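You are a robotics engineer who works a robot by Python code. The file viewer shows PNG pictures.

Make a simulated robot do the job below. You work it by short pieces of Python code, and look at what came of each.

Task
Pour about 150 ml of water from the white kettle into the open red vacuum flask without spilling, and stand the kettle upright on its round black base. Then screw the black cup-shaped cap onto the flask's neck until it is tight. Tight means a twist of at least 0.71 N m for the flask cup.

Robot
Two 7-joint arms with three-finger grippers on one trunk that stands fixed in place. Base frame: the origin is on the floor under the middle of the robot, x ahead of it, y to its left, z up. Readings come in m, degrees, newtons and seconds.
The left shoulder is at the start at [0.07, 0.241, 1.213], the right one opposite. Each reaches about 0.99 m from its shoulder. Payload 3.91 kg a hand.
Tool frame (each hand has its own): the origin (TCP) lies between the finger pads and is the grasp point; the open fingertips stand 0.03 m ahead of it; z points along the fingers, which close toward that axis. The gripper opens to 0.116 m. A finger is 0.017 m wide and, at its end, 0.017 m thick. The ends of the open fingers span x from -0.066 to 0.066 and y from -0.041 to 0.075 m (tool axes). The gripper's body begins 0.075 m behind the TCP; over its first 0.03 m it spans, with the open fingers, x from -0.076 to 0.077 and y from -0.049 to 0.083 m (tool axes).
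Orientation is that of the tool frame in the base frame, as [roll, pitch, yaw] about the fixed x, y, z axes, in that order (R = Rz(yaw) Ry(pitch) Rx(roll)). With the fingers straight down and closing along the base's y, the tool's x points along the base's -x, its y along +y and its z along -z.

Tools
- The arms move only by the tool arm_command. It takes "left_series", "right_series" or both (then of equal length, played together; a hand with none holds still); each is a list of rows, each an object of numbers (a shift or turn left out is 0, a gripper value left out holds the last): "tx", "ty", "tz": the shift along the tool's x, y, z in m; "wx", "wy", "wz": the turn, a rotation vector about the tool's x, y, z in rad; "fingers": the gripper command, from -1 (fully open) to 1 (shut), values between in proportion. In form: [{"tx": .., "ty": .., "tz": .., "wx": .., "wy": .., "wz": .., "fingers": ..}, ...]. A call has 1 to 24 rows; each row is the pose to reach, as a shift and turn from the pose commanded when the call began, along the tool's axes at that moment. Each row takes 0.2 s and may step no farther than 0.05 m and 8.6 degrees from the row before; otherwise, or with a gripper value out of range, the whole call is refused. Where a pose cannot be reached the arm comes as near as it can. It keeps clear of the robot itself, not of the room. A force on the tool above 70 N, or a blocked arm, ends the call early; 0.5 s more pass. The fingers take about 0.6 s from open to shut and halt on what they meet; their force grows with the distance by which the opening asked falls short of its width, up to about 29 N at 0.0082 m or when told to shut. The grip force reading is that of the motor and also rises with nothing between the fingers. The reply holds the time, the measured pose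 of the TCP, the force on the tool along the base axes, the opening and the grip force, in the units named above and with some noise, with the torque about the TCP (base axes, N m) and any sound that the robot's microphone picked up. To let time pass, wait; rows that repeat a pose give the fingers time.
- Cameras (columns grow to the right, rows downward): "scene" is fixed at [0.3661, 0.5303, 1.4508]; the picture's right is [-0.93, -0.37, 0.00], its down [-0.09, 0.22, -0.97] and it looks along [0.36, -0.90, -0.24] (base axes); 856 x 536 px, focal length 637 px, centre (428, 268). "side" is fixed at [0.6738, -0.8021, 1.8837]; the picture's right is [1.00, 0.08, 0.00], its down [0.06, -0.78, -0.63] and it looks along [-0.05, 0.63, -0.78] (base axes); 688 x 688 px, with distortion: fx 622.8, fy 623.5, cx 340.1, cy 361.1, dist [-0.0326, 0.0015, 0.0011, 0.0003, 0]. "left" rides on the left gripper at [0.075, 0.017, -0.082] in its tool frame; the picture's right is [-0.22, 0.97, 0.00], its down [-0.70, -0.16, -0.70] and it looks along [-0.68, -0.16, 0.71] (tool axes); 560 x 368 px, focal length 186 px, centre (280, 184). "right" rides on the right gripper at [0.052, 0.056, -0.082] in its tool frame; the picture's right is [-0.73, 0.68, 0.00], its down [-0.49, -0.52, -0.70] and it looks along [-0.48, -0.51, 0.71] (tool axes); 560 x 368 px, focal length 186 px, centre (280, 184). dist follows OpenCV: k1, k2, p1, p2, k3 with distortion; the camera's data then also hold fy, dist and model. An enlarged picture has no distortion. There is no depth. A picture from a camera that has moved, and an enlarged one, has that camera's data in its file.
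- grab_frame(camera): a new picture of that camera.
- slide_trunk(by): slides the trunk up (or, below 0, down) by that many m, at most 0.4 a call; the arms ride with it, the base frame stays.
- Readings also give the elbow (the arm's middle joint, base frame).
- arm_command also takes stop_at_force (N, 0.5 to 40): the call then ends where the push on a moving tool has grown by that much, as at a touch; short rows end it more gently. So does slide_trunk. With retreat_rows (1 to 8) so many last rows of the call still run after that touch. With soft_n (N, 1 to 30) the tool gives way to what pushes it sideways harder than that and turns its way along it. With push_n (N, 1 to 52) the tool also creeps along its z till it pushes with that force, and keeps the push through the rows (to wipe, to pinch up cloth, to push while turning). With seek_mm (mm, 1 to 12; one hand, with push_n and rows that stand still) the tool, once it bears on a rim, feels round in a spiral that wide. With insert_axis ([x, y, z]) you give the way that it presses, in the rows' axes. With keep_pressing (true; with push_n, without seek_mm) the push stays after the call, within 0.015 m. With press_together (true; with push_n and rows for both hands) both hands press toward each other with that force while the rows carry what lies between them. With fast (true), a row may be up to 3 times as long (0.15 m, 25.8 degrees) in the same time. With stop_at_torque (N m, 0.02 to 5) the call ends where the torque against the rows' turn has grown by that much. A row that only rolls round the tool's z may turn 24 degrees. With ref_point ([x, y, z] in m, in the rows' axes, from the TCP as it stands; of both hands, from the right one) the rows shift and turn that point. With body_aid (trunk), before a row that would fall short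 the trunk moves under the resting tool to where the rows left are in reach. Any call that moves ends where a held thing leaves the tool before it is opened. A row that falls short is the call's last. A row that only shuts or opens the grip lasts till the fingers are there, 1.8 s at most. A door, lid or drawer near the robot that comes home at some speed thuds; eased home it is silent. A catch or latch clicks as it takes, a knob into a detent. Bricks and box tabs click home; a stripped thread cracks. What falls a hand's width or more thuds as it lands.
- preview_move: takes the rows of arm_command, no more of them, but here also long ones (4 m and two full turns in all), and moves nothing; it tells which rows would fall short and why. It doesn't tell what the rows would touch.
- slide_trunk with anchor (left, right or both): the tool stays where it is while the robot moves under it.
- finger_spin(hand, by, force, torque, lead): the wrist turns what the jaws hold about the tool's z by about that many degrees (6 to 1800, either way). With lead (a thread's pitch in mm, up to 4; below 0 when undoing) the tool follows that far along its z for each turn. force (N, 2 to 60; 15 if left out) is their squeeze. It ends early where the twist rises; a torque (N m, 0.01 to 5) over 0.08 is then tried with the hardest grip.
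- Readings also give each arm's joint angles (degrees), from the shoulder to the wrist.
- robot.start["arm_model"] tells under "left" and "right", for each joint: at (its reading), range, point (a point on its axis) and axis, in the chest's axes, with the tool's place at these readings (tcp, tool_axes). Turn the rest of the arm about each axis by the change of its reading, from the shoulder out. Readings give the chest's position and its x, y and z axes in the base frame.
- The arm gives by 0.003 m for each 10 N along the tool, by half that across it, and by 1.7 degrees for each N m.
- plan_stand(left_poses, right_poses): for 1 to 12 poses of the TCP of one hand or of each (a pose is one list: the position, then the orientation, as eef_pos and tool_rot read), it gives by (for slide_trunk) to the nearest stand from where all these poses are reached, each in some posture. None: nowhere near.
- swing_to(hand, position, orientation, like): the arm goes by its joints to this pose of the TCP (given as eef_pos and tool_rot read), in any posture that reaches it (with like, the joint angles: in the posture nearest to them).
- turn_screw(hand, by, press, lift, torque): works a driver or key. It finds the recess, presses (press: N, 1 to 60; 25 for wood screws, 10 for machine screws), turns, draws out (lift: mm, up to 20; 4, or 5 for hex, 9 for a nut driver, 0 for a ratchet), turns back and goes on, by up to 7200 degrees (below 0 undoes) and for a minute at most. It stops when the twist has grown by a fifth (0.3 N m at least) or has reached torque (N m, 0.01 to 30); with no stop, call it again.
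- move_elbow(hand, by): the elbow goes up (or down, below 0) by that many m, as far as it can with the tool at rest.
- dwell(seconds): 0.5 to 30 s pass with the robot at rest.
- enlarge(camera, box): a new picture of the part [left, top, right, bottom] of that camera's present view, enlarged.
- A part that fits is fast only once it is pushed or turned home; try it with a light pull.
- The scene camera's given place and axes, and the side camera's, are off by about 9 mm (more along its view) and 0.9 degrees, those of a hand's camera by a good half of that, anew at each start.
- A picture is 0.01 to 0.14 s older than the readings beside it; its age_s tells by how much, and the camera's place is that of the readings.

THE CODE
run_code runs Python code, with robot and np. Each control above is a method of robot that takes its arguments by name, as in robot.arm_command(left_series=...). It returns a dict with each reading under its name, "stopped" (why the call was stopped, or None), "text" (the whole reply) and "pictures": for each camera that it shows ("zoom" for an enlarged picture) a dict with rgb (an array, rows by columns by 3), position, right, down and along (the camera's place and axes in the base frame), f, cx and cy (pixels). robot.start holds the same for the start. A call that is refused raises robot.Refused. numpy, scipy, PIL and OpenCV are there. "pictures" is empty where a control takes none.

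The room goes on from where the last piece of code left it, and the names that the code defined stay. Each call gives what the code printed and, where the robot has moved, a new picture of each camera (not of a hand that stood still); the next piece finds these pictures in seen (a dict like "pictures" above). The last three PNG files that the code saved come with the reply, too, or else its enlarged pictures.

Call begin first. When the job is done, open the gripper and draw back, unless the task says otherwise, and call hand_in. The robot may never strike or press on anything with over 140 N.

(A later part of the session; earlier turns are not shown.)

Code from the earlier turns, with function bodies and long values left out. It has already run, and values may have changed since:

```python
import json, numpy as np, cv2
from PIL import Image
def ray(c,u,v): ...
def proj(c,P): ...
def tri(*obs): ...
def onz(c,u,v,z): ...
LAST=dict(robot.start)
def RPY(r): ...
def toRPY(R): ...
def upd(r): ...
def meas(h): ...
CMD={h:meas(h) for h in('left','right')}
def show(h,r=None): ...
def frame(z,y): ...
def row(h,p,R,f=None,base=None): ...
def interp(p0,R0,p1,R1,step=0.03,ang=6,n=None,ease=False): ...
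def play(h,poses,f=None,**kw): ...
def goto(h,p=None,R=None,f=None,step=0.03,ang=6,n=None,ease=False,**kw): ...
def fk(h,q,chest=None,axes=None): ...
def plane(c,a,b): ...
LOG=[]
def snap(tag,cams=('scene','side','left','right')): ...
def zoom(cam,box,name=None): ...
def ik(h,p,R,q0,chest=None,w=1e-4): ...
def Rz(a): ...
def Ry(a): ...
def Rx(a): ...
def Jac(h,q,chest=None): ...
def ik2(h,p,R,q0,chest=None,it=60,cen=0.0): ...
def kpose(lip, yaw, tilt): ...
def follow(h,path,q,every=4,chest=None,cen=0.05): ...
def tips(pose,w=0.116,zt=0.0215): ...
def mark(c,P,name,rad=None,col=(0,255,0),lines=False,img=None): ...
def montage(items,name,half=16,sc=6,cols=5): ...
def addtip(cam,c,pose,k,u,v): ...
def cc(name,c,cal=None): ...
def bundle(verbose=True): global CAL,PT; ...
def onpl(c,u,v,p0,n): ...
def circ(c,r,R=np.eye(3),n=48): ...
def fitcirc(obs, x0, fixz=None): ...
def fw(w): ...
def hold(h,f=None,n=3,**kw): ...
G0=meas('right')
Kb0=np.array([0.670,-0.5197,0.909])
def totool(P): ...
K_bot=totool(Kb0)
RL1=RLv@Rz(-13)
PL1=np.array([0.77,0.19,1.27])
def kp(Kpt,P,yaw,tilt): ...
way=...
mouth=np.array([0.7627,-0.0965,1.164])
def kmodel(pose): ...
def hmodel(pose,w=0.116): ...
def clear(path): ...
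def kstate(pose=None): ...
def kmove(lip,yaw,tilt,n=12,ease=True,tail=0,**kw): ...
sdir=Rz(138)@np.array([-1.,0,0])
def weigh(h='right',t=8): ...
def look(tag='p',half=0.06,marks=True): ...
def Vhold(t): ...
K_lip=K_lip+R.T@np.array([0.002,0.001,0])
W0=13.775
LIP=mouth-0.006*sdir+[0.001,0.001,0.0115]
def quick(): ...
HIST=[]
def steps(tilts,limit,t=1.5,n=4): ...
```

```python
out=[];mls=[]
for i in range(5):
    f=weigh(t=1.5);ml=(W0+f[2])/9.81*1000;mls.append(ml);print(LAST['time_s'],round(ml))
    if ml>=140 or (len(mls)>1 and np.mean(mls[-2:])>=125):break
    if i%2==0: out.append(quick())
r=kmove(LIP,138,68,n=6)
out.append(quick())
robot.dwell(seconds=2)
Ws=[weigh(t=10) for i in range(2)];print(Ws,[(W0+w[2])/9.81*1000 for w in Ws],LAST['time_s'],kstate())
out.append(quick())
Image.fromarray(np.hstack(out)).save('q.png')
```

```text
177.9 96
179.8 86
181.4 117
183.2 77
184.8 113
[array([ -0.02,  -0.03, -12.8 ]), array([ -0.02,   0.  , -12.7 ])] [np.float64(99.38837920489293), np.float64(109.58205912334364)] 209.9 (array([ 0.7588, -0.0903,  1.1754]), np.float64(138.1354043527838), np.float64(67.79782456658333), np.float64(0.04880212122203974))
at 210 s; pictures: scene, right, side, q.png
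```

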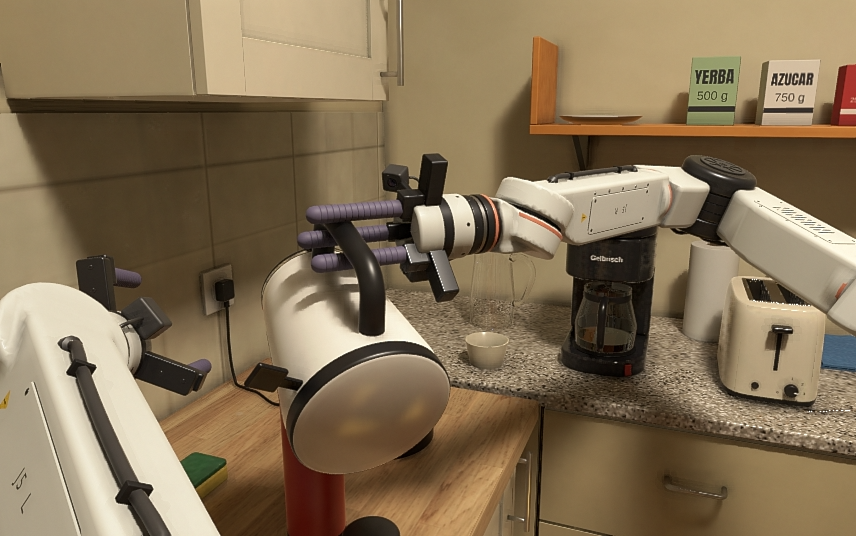

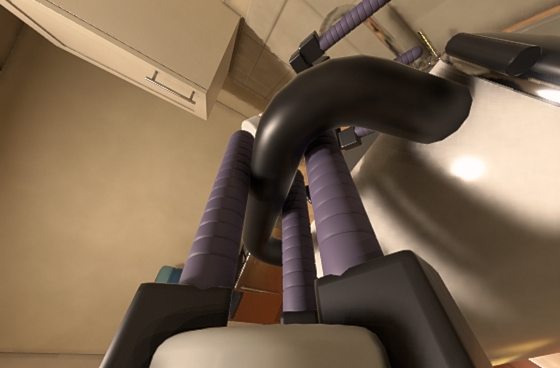

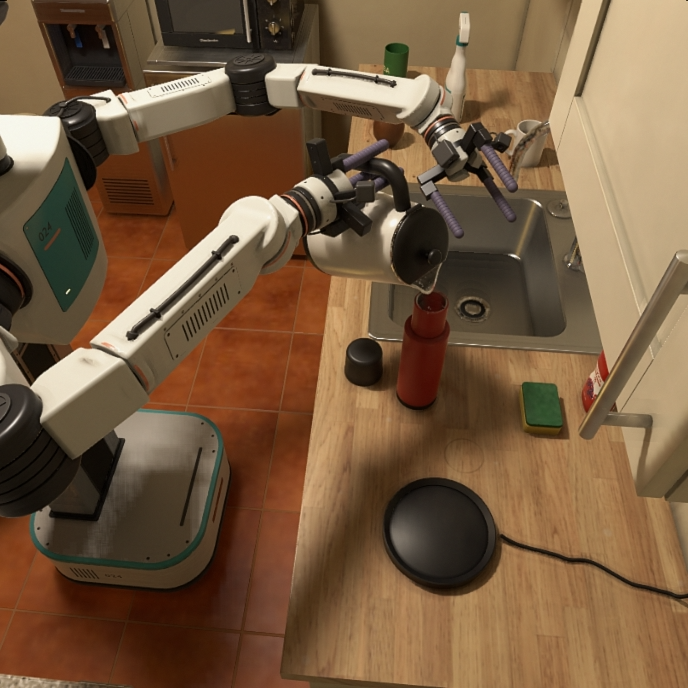

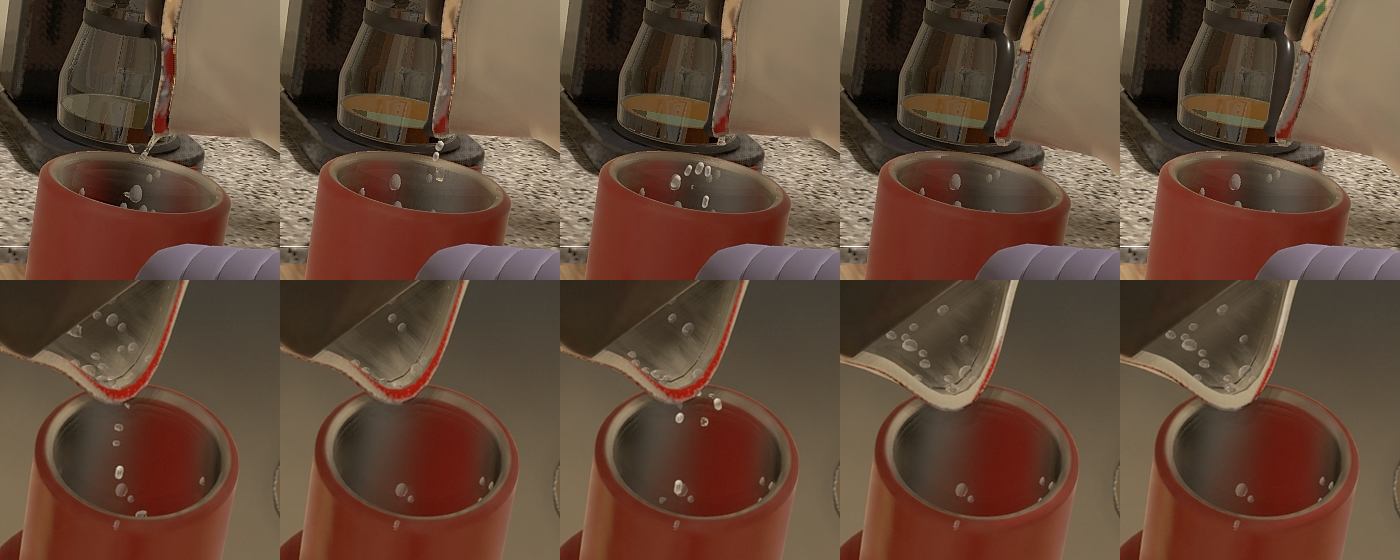

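```python
w=weigh(t=20);m1=np.mean([(W0+x[2])/9.81*1000 for x in Ws+[w,w]]);print(w,m1)
tl=75.5+(150-m1)/30;print(tl)
out=[]
r=kmove(LIP,138,74.5,n=14)
r=kmove(LIP,138,76.2,n=10);out.append(quick());print(kstate())
r=kmove(LIP,138,tl,n=8);out.append(quick());print(kstate())
for i in range(3):
    f=weigh(t=3);ml=(W0+f[2])/9.81*1000;print(LAST['time_s'],round(ml),kstate()[2])
    if i!=1:out.append(quick())
    if ml>160:break
r=kmove(LIP,138,68,n=8)
robot.dwell(seconds=2)
Ws2=[weigh(t=15) for i in range(2)];print(Ws2,[(W0+w[2])/9.81*1000 for w in Ws2],LAST['time_s'],kstate())
out.append(quick())
Image.fromarray(np.hstack(out)).save('q.png')
```

```text
[ -0.02   0.   -12.75] 104.48521916411829
77.01715936119605
(array([ 0.7584, -0.0905,  1.1761]), np.float64(138.00611765570352), np.float64(75.89909347299805), np.float64(0.09463291104734554))
(array([ 0.7583, -0.0906,  1.1768]), np.float64(138.09824084601235), np.float64(76.99932421726443), np.float64(0.1196630694268531))
240.6 122 76.99932421726443
244.0 129 76.99932421726443
247.1 144 76.99932421726443
[array([  0.07,   0.04, -12.3 ]), array([  0.  ,  -0.03, -12.31])] [np.float64(150.35677879714572), np.float64(149.3374108053007)] 281.4 (array([ 0.7587, -0.0899,  1.1767]), np.float64(138.13904982992693), np.float64(67.99700173724953), np.float64(0.00624705474919724))
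at 281 s; pictures: scene, side, q.png
```

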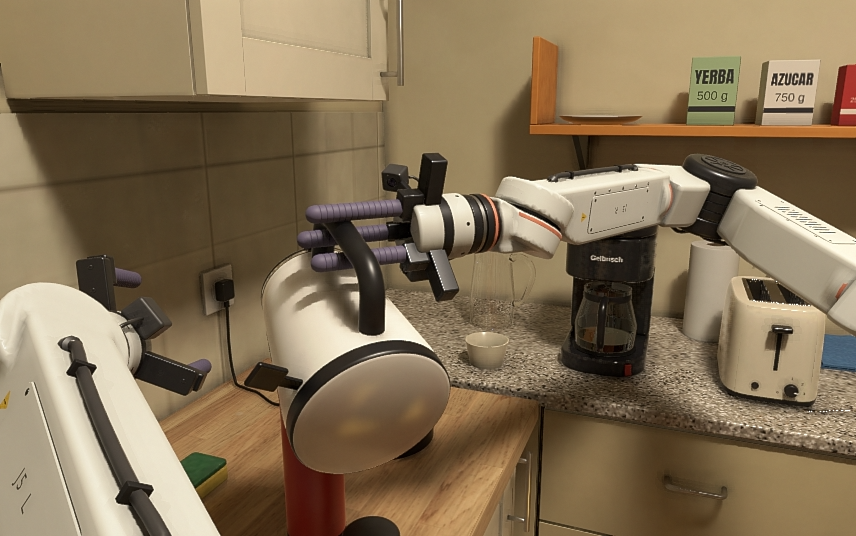

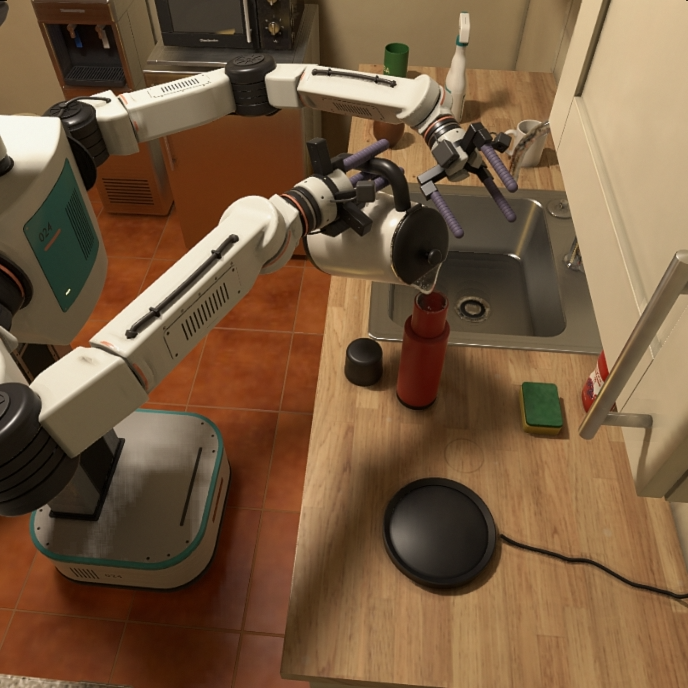

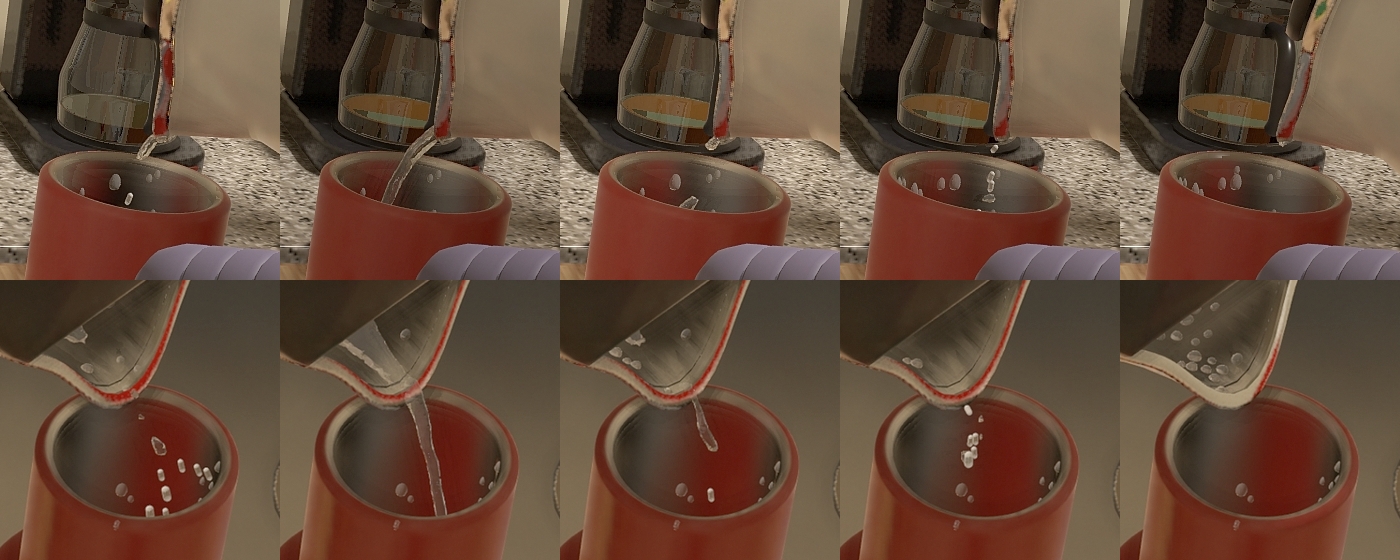

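```python
r=kmove(LIP+[0,0,0.004],138,56,n=12)
r=kmove(mouth-0.006*sdir+[0.002,0.001,0.03],138,46,n=12);show('right')
robot.dwell(seconds=2)
w=weigh(t=20);print(w,(W0+w[2])/9.81*1000)
r=goto('left',PL1,RL1,n=12,ease=True);show('left')
d=snap('r')
zs=zoom('side',[330,270,500,440],'zs')
```

```text
right t 287.2 p [0.627, 0.0363, 1.2922] rot [90.9, -79.4, 137.3] F [0.1, 0.1, -12.5] M [0.37, 0.21, 0.02] w 0.0355 gf 28.7 q [115.8, 47.3, 74.5, 122.6, -3.7, 28.6, 86.1] el [0.3202, -0.4915, 1.3264] stop None
[  0.03  -0.06 -12.24] 156.4729867482161
left t 312.7 p [0.7695, 0.1916, 1.2705] rot [108.1, 12.3, 36.0] F [0.0, 0.4, -0.4] M [0.01, 0.0, -0.01] w 0.116 gf 0.0 q [95.8, 55.7, 99.2, 84.6, -32.7, -49.5, -107.7] el [0.302, 0.5311, 1.2458] stop None
at 313 s; pictures: scene, right, left, side, zs.png
```

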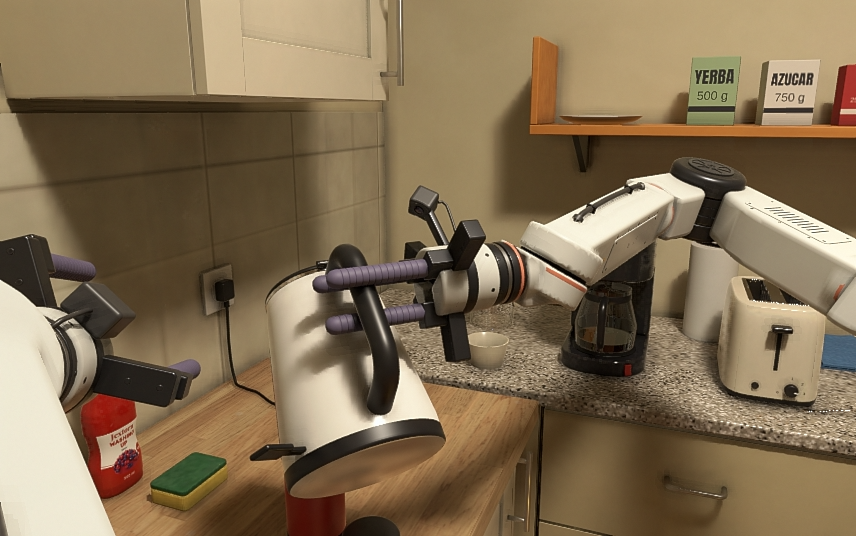

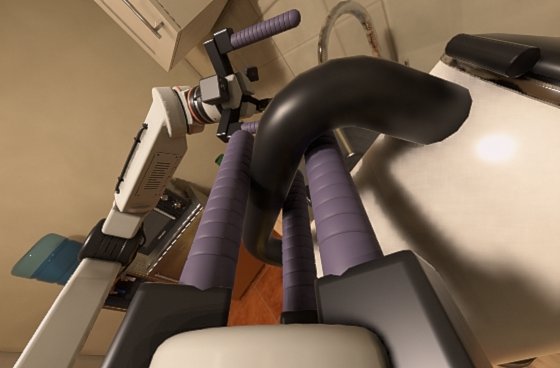

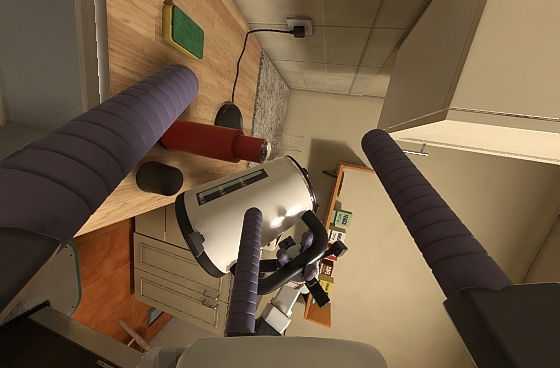

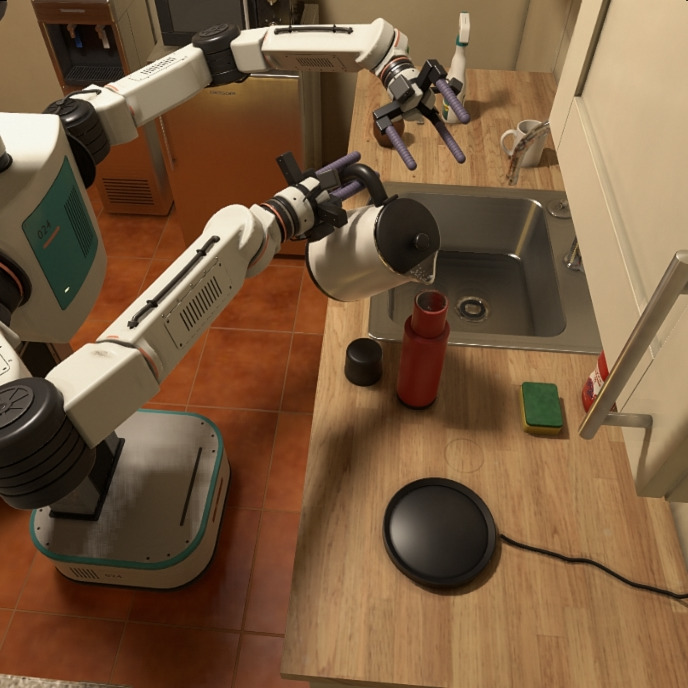

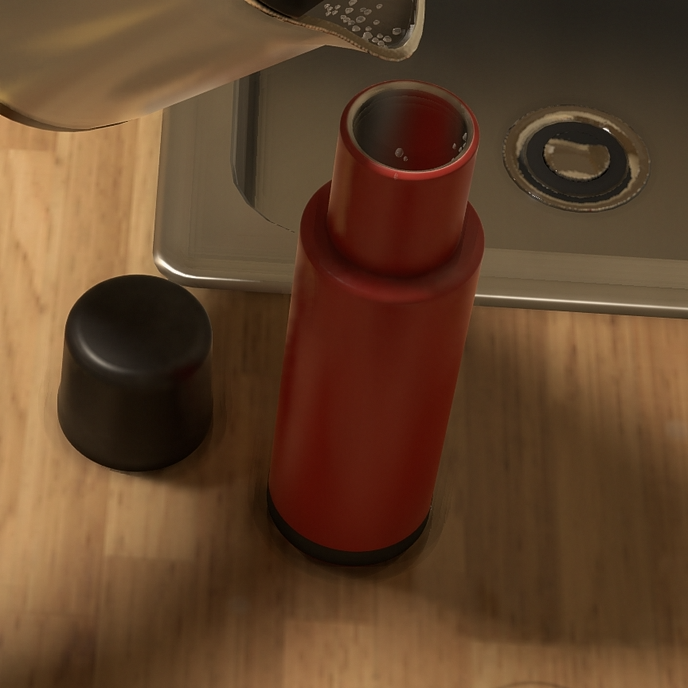

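```python
BASE=np.array([0.8011,-0.3717,0.922])
r=kmove(mouth+[-0.012,0.011,0.075],138,40,n=10)
l4=way[4][0]+way[4][1]@K_lip
r=kmove(l4,138,-1,n=24);show('right')
back=[way[3],kp(K_bot,[0.72,-0.35,1.20],115,-0.5),kp(K_bot,[BASE[0],BASE[1],0.985],120,-0.5)]
ws=[way[4]]+back
for a_,b_ in zip(ws[:-1],ws[1:]):clear(interp(*a_,*b_,n=5))
print(robot.preview_move(right_series=[row('right',*w) for w in back+[kp(K_bot,BASE,120,0)]])['text'])
for w in back[:2]:
    r=goto('right',*w,n=22,ease=True);show('right')
    if r['stopped']:break
d=snap('s')
```

```text
right t 320.9 p [0.5349, 0.1057, 1.3382] rot [90.2, -32.2, 137.9] F [0.2, -0.7, -11.8] M [0.91, 0.82, -0.02] w 0.0352 gf 28.8 q [142.1, 33.8, 61.7, 130.7, -5.0, 42.8, 57.5] el [0.2812, -0.4246, 1.4642] stop None
0 left 0.067 flask 0.073 | 1 left 0.075 flask 0.059 | 2 left 0.098 flask 0.052 | 3 left 0.128 flask 0.048 | 4 left 0.160 flask 0.047 | 
0 left 0.202 flask 0.046 | 1 left 0.235 flask 0.056 | 2 left 0.273 flask 0.072 | 3 left 0.313 flask 0.102 | 4 left 0.356 flask 0.141 | 
0 left 0.351 flask 0.135 | 1 left 0.353 flask 0.128 | 2 left 0.360 flask 0.106 | 3 left 0.372 flask 0.101 | 4 left 0.390 flask 0.096 | 
every row is in reach
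right t 326.5 p [0.6112, -0.0055, 1.3401] rot [90.3, -32.3, 112.1] F [-0.1, -0.8, -12.5] M [1.16, 0.39, 0.03] w 0.0352 gf 29.2 q [150.7, 33.1, 50.5, 130.0, 3.1, 60.8, 48.7] el [0.2475, -0.4243, 1.4944] stop None
right t 331.8 p [0.6762, -0.2408, 1.3324] rot [90.5, -32.4, 114.7] F [-0.2, 0.5, -12.2] M [1.07, 0.42, 0.0] w 0.0352 gf 28.3 q [156.4, 67.3, 33.7, 122.2, 4.0, 20.7, 40.4] el [0.1577, -0.5781, 1.3522] stop None
at 332 s; pictures: scene, right, side
```

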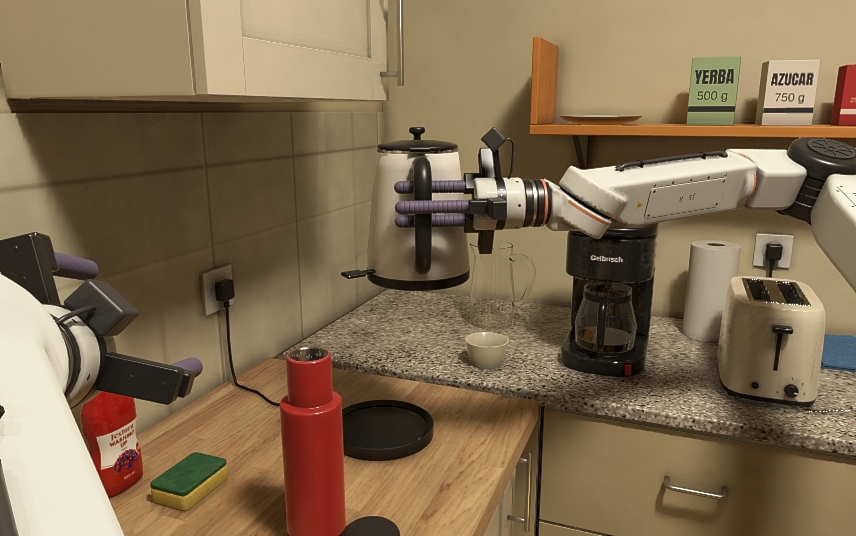

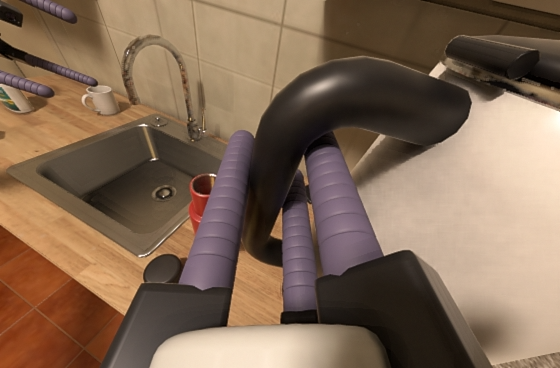

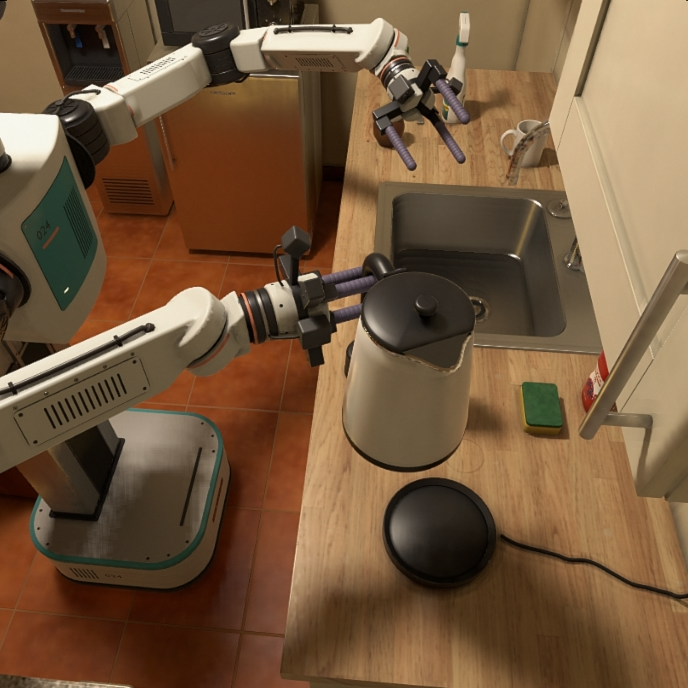

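```python
r=goto('right',*kp(K_bot,[0.785,-0.37,1.07],118,-0.5),n=16,ease=True);show('right')
if LAST['right_elbow'][1]>-0.62:
    r=goto('right',*kp(K_bot,[BASE[0],BASE[1],0.955],120,-0.3),n=16,ease=True);show('right')
d=snap('t')
p,R=meas('right');kb=p+R@K_bot;print(kb,kstate())
za=cc('side',zoom('side',[370,440,520,600]));zb=cc('scene',zoom('scene',[315,370,455,470]))
for z,n in((za,'za'),(zb,'zb')):
    im=mark(z,circ(kb,0.0798,R@G0[1].T),None);mark(z,circ([BASE[0],BASE[1],0.9312],0.0903),n,col=(255,0,0),img=im)
```

```text
right t 336.0 p [0.736, -0.262, 1.2037] rot [90.1, -32.7, 118.2] F [0.3, -0.1, -11.8] M [1.1, 0.45, -0.01] w 0.0354 gf 28.8 q [109.6, 71.9, 65.8, 112.3, -34.9, 15.1, 64.0] el [0.2087, -0.585, 1.2536] stop None
right t 340.1 p [0.7499, -0.2662, 1.0869] rot [90.2, -32.7, 119.9] F [0.0, -0.2, -12.8] M [1.09, 0.54, 0.0] w 0.0354 gf 28.8 q [81.3, 69.6, 82.6, 105.1, -76.0, 18.1, 93.1] el [0.2272, -0.5769, 1.1877] stop None
[ 0.802  -0.3715  0.9563] (array([ 0.8431, -0.4392,  1.1526]), np.float64(120.19998857712801), np.float64(-0.49999314647166393), np.float64(-0.002617948688291755))
at 340 s; pictures: scene, right, side, za.png, zb.png
```

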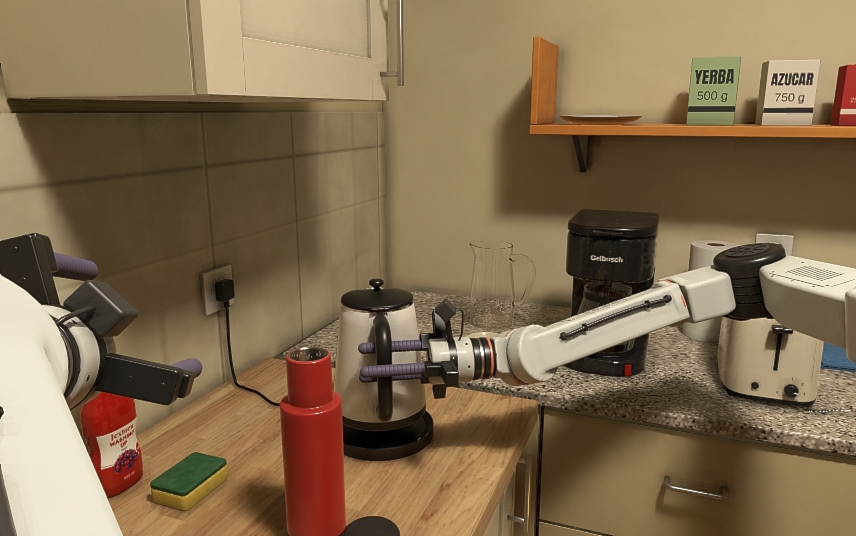

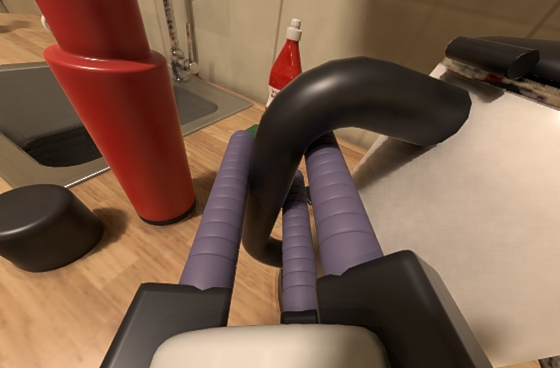

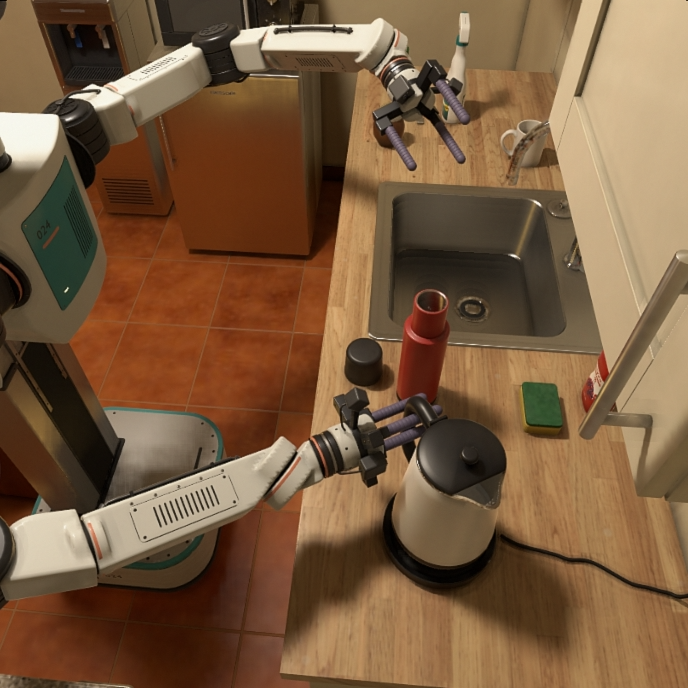

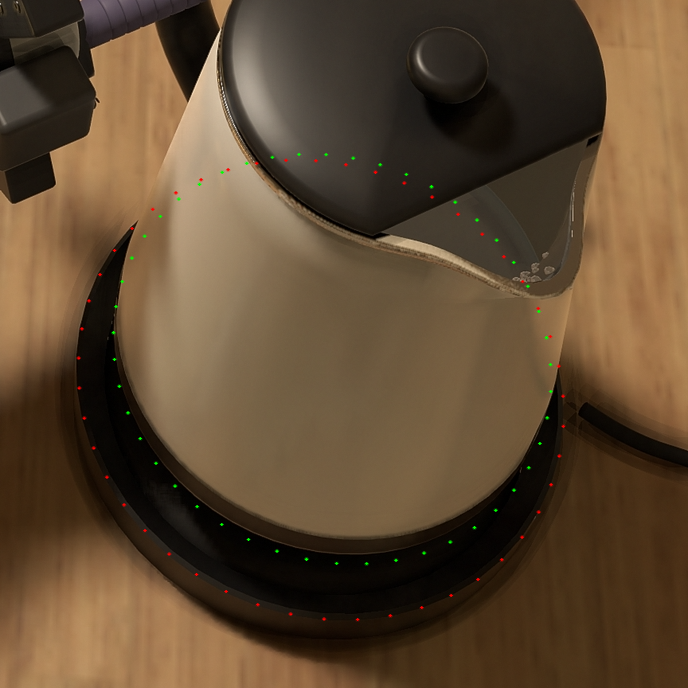

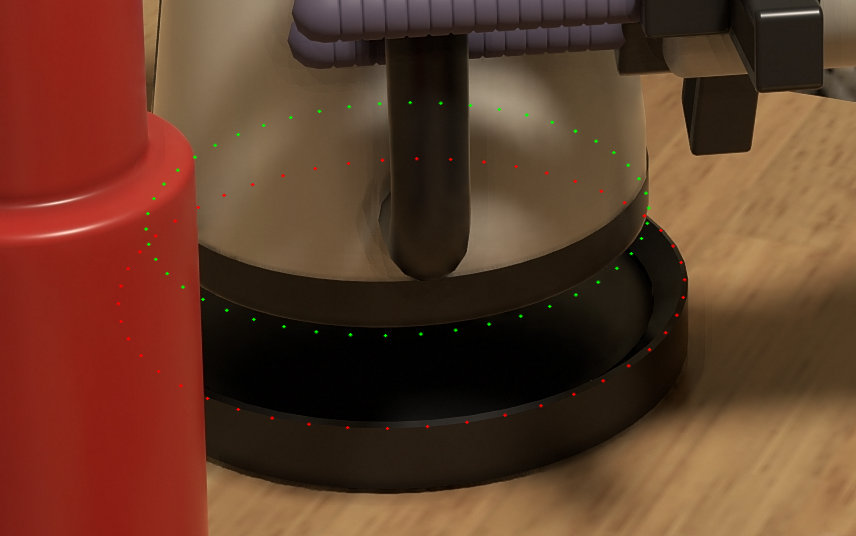

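```python
kbf,rs=fitcirc([(za,[(116,335),(126,400),(165,470),(250,532),(350,553),(450,535),(520,478),(552,400)]),(zb,[(200,288),(280,316),(385,326),(480,318),(570,290),(630,245),(648,210)])],[0.8,-0.37,0.958,0.079]);print(kbf,rs)
off=np.r_[BASE[:2]-kbf[:2],0];print(off)
off=np.clip(off,-0.002,0.002)
r=goto('right',*kp(K_bot,BASE+off+[0,0,0.018],120,-0.1),n=6);show('right')
r=goto('right',*kp(K_bot,BASE+off+[0,0,-0.008],120,-0.1),n=16,stop_at_force=4);show('right')
p,R=meas('right');print(p+R@K_bot,kstate());print(r['text'])
```

```text
[ 0.8018 -0.3701  0.9593  0.0798] [-1.  -0.1  0.6 -0.3 -1.3 -0.   0.7  1.  -1.  -0.7 -0.1  1.   0.9 -0.1  0.4]
[-0.0007 -0.0016  0.    ]
right t 341.7 p [0.7495, -0.2687, 1.072] rot [90.5, -33.0, 119.6] F [-0.3, -0.5, -11.8] M [1.12, 0.54, 0.01] w 0.0354 gf 28.9 q [80.0, 69.2, 82.4, 104.3, -79.4, 19.2, 95.5] el [0.2284, -0.5752, 1.1844] stop None
STOPPED stopped in row 13 (right hand): the force on the tool changed by as much as was asked; the commanded pose now lies on the row's line, as far along as the tool got
right t 344.9 p [0.7491, -0.2676, 1.0558] rot [90.4, -32.6, 119.7] F [-0.3, 0.7, -10.8] M [1.01, 0.42, 0.0] w 0.0354 gf 28.4 q [78.7, 68.5, 81.7, 103.5, -82.6, 21.3, 96.6] el [0.2309, -0.5723, 1.1844] stop stopped in row 13 (right hand): the force on the tool changed by as much as was asked; the commanded pose now lies on the row's line, as far along as the tool got
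[ 0.8009 -0.3734  0.9254] (array([ 0.8421, -0.4406,  1.1219]), np.float64(120.1077393728446), np.float64(-0.5989511766609369), np.float64(-0.17162876205445002))
time_s: 344.9
left_eef_pos: [0.7684, 0.1885, 1.271]
left_tool_rot: [108.1, 12.2, 36.0]
left_contact_force: [-0.5, -0.2, -0.4]
left_moment: [-0.01, 0.01, -0.03]
left_grip_width: 0.116
left_gripper_force: 0.1
left_joint angles: [95.7, 55.8, 99.2, 84.8, -32.7, -49.3, -107.7]
left_elbow: [0.3023, 0.5308, 1.2472]
right_eef_pos: [0.7491, -0.2676, 1.0558]
right_tool_rot: [90.4, -32.6, 119.7]
right_contact_force: [-0.3, 0.7, -10.8]
right_moment: [1.01, 0.42, 0.0]
right_grip_width: 0.0354
right_gripper_force: 28.4
right_joint angles: [78.7, 68.5, 81.7, 103.5, -82.6, 21.3, 96.6]
right_elbow: [0.2309, -0.5723, 1.1844]
right joints allow a turn about the tool's z of: [70.0, -270.0]
trunk travel left (down, up): [-0.756, 0.084]
chest position: [0.0056, -0.0006, 1.2191]
chest axes: [[1.0, 0.0, -0.0055], [0.0, 1.0, 0.0008], [0.0055, -0.0008, 1.0]]
stopped in row 13 (right hand): the force on the tool changed by as much as was asked; the commanded pose now lies on the row's line, as far along as the tool got
at 345 s; pictures: scene, right, side
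```

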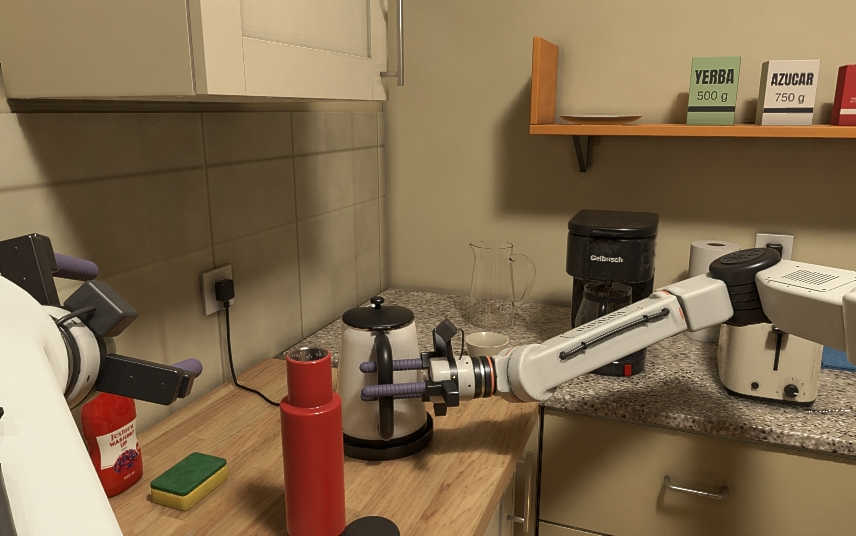

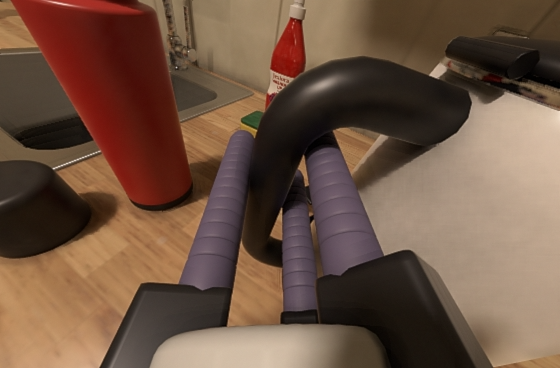

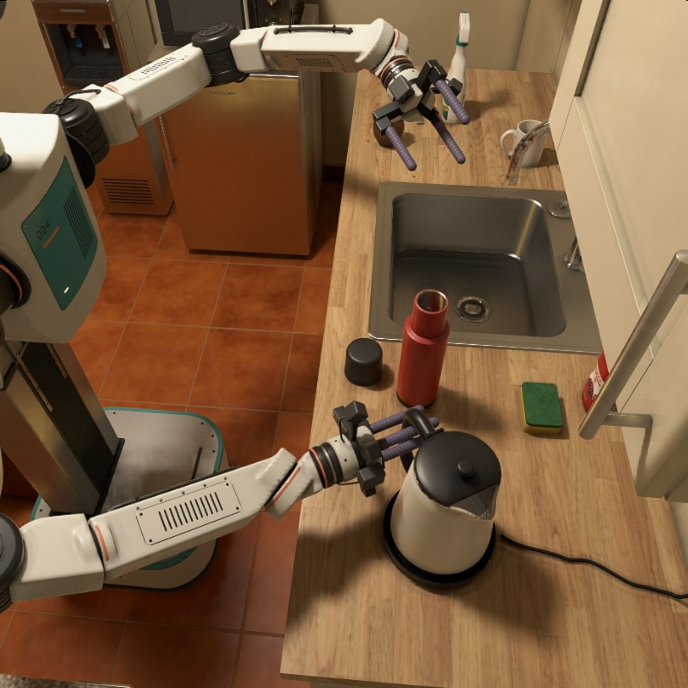

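```python
p0,R0=kp(K_bot,[0.8009,-0.3730,0.9254],120,-0.1)
for i in range(1,9):
    r=goto('right',p0-[0,0,0.001*i],R0,n=2)
    f=weigh(t=0.8);p,R=meas('right');print(i,f,LAST['right_moment'],p+R@K_bot,np.round(kstate()[1:],2))
    if f[2]>-2.5:break
d=snap('u')
za=cc('side',zoom('side',[370,450,520,600],'za'));zb=cc('scene',zoom('scene',[315,370,455,470],'zb'))
```

```text
1 [  0.13  -0.02 -10.79] [0.88, 0.38, -0.02] [ 0.8005 -0.3718  0.925 ] [120.15  -0.1    0.08]
2 [-0.67  0.71 -6.3 ] [0.78, 0.31, -0.02] [ 0.8003 -0.3724  0.926 ] [120.09  -0.2    0.17]
3 [-0.36  0.18 -2.22] [0.7, 0.31, -0.04] [ 0.7999 -0.3727  0.9263] [120.   -0.4  -0. ]
at 349 s; pictures: scene, side, za.png, zb.png
```

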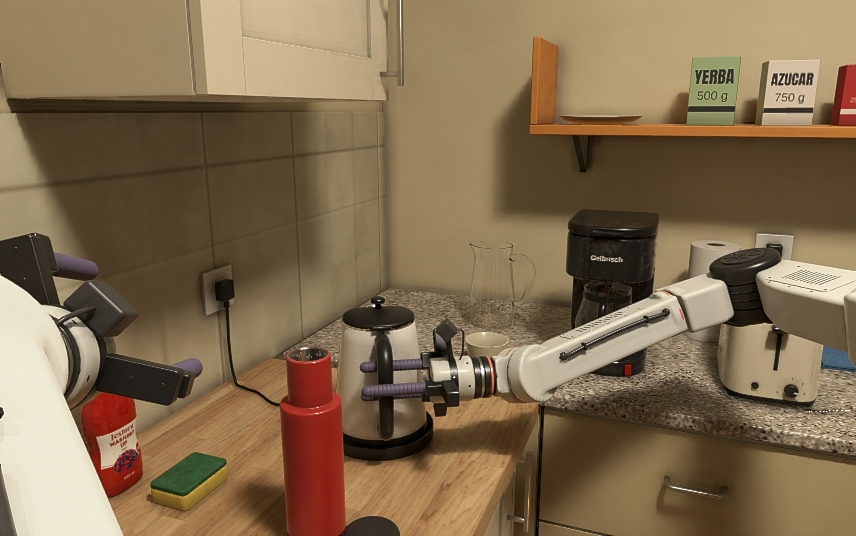

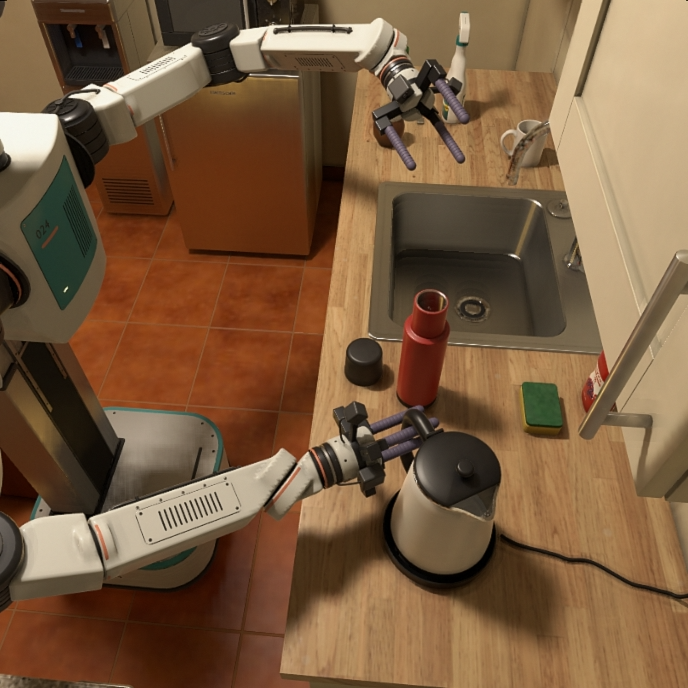

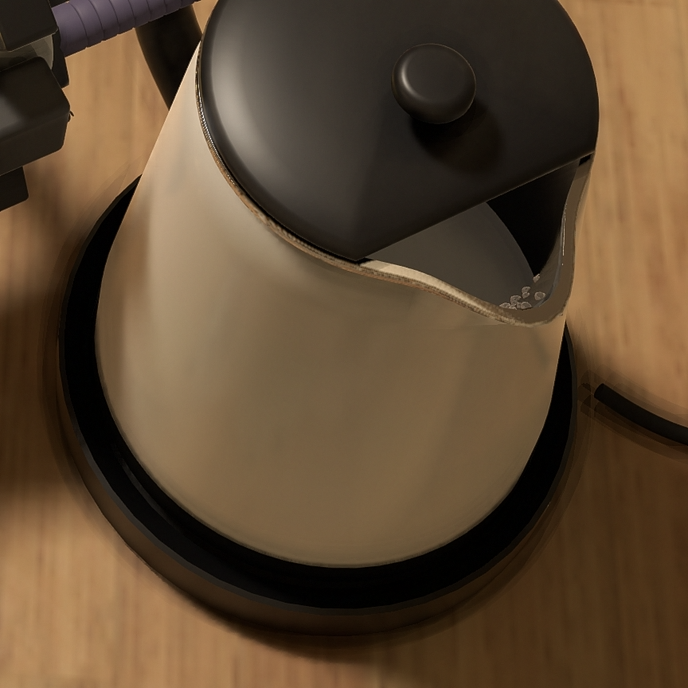

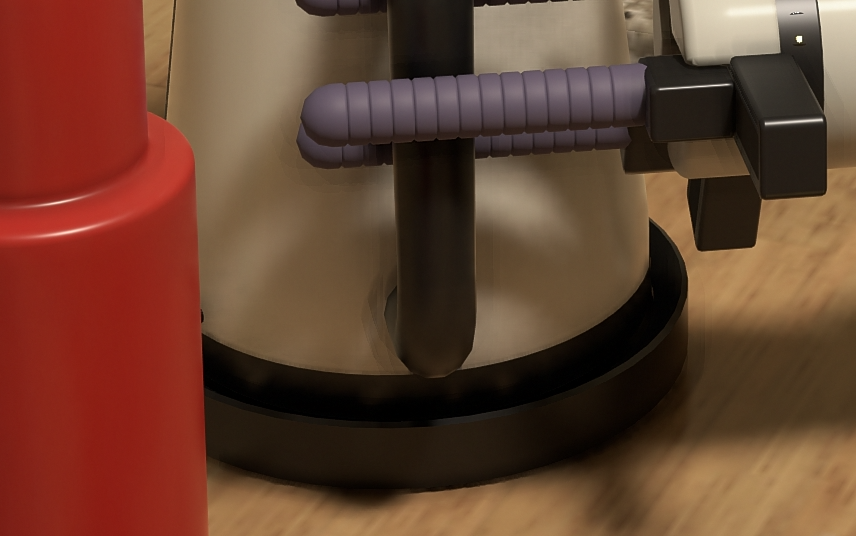

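```python
K_rear=totool(Kb0+[0.076,0,0])
pc,Rc=CMD['right'];Pr=pc+Rc@K_rear
for tl in(0.4,0.9,1.4,1.9,2.4):
    r=goto('right',*kp(K_rear,Pr+[0,0,0.0003],120,tl),n=2)
    f=weigh(t=0.8);p,R=meas('right');M=np.array(LAST['right_moment']);print(tl,f,M,p+R@K_bot,np.round(kstate()[1:],2))
    if M@R[:,2]<0.3:break
```

```text
0.4 [-1.67  2.13 -1.97] [ 0.66  0.25 -0.05] [ 0.7997 -0.3727  0.9258] [120.05  -0.1   -0.08]
0.9 [-1.3   2.23 -3.01] [0.35 0.09 0.01] [ 0.8012 -0.3748  0.9242] [120.05   0.    -0.08]
1.4 [-0.36  0.77 -6.33] [ 0.32  0.08 -0.03] [ 0.8022 -0.3754  0.9255] [120.05   0.    -0.08]
1.9 [-1.31  1.62 -4.57] [ 0.04 -0.02 -0.1 ] [ 0.8032 -0.3758  0.9246] [119.91   0.2   -0.17]
at 355 s; pictures: scene, right, side
```

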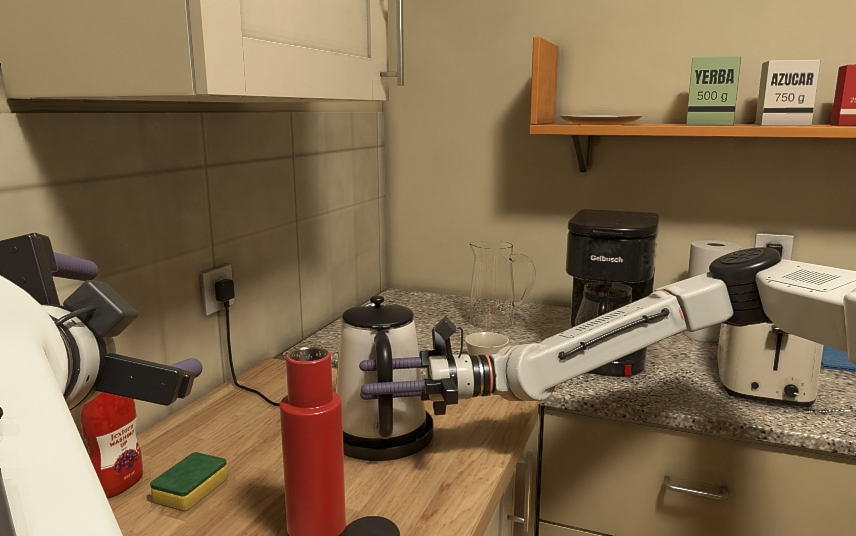

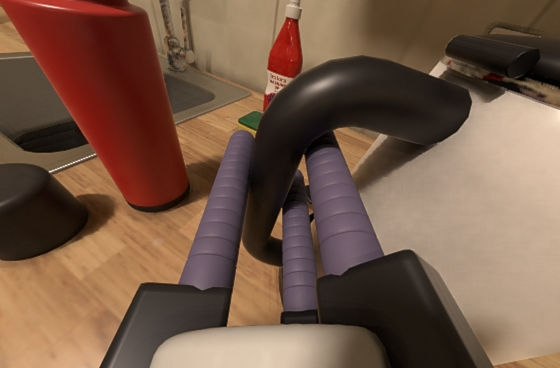

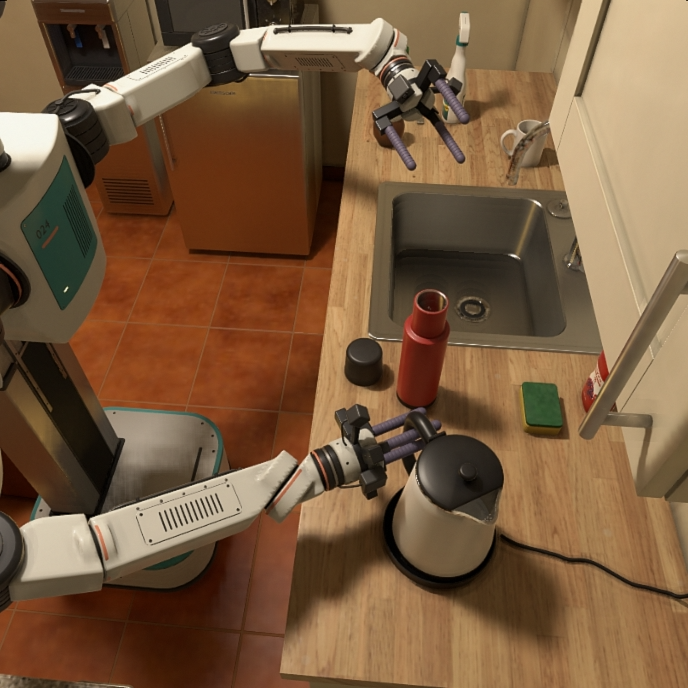

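```python
r=goto('right',*kp(K_rear,Pr+[-0.0015,0.0022,0.0],120,1.3),n=4)
f=weigh(t=0.8);p,R=meas('right');print(f,LAST['right_moment'],p+R@K_bot,np.round(kstate()[1:],2))
r=goto('right',CMD['right'][0]-[0,0,0.0008],None,n=2)
f=weigh(t=0.8);p,R=meas('right');print(f,LAST['right_moment'],p+R@K_bot,np.round(kstate()[1:],2))
PK,RK=meas('right')
r=goto('right',PK-[0,0,0.002],RK,f=fw(0.043),n=5);show('right')
r=goto('right',PK-[0,0,0.014]+0.002*(Rz(120)@[-1,0,0]),RK,f=fw(0.046),n=4);show('right')
r=hold('right',fw(0.058),3);show('right')
d=snap('v')
za=cc('side',zoom('side',[370,450,520,600],'za'));zb=cc('scene',zoom('scene',[315,370,455,470],'zb'))
```

```text
[ 0.83 -1.99 -3.42] [0.24, 0.08, -0.04] [ 0.8008 -0.3747  0.9251] [119.95   0.1   -0.08]
[-0.49 -0.67 -0.1 ] [0.29, 0.07, 0.14] [ 0.8011 -0.3729  0.9235] [120.2   0.2   0. ]
right t 361.0 p [0.749, -0.27, 1.0532] rot [90.0, -33.8, 119.9] F [-0.1, 0.5, 0.2] M [0.0, 0.01, 0.0] w 0.0436 gf 0.1 q [78.6, 68.3, 81.2, 102.7, -85.2, 22.1, 100.1] el [0.233, -0.5742, 1.1788] stop None
right t 362.1 p [0.7505, -0.2716, 1.0414] rot [90.0, -34.0, 119.9] F [0.0, -0.3, -0.2] M [0.0, -0.03, 0.0] w 0.0456 gf 0.0 q [77.8, 67.7, 80.6, 101.5, -88.0, 23.4, 101.9] el [0.2358, -0.5719, 1.1776] stop None
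right t 363.3 p [0.7505, -0.2712, 1.0418] rot [90.0, -34.0, 119.9] F [-0.2, -0.2, -0.3] M [0.01, -0.01, 0.0] w 0.0576 gf 0.0 q [77.8, 67.7, 80.6, 101.5, -87.8, 23.3, 101.8] el [0.2345, -0.5702, 1.1793] stop None
at 363 s; pictures: scene, right, side, za.png, zb.png
```

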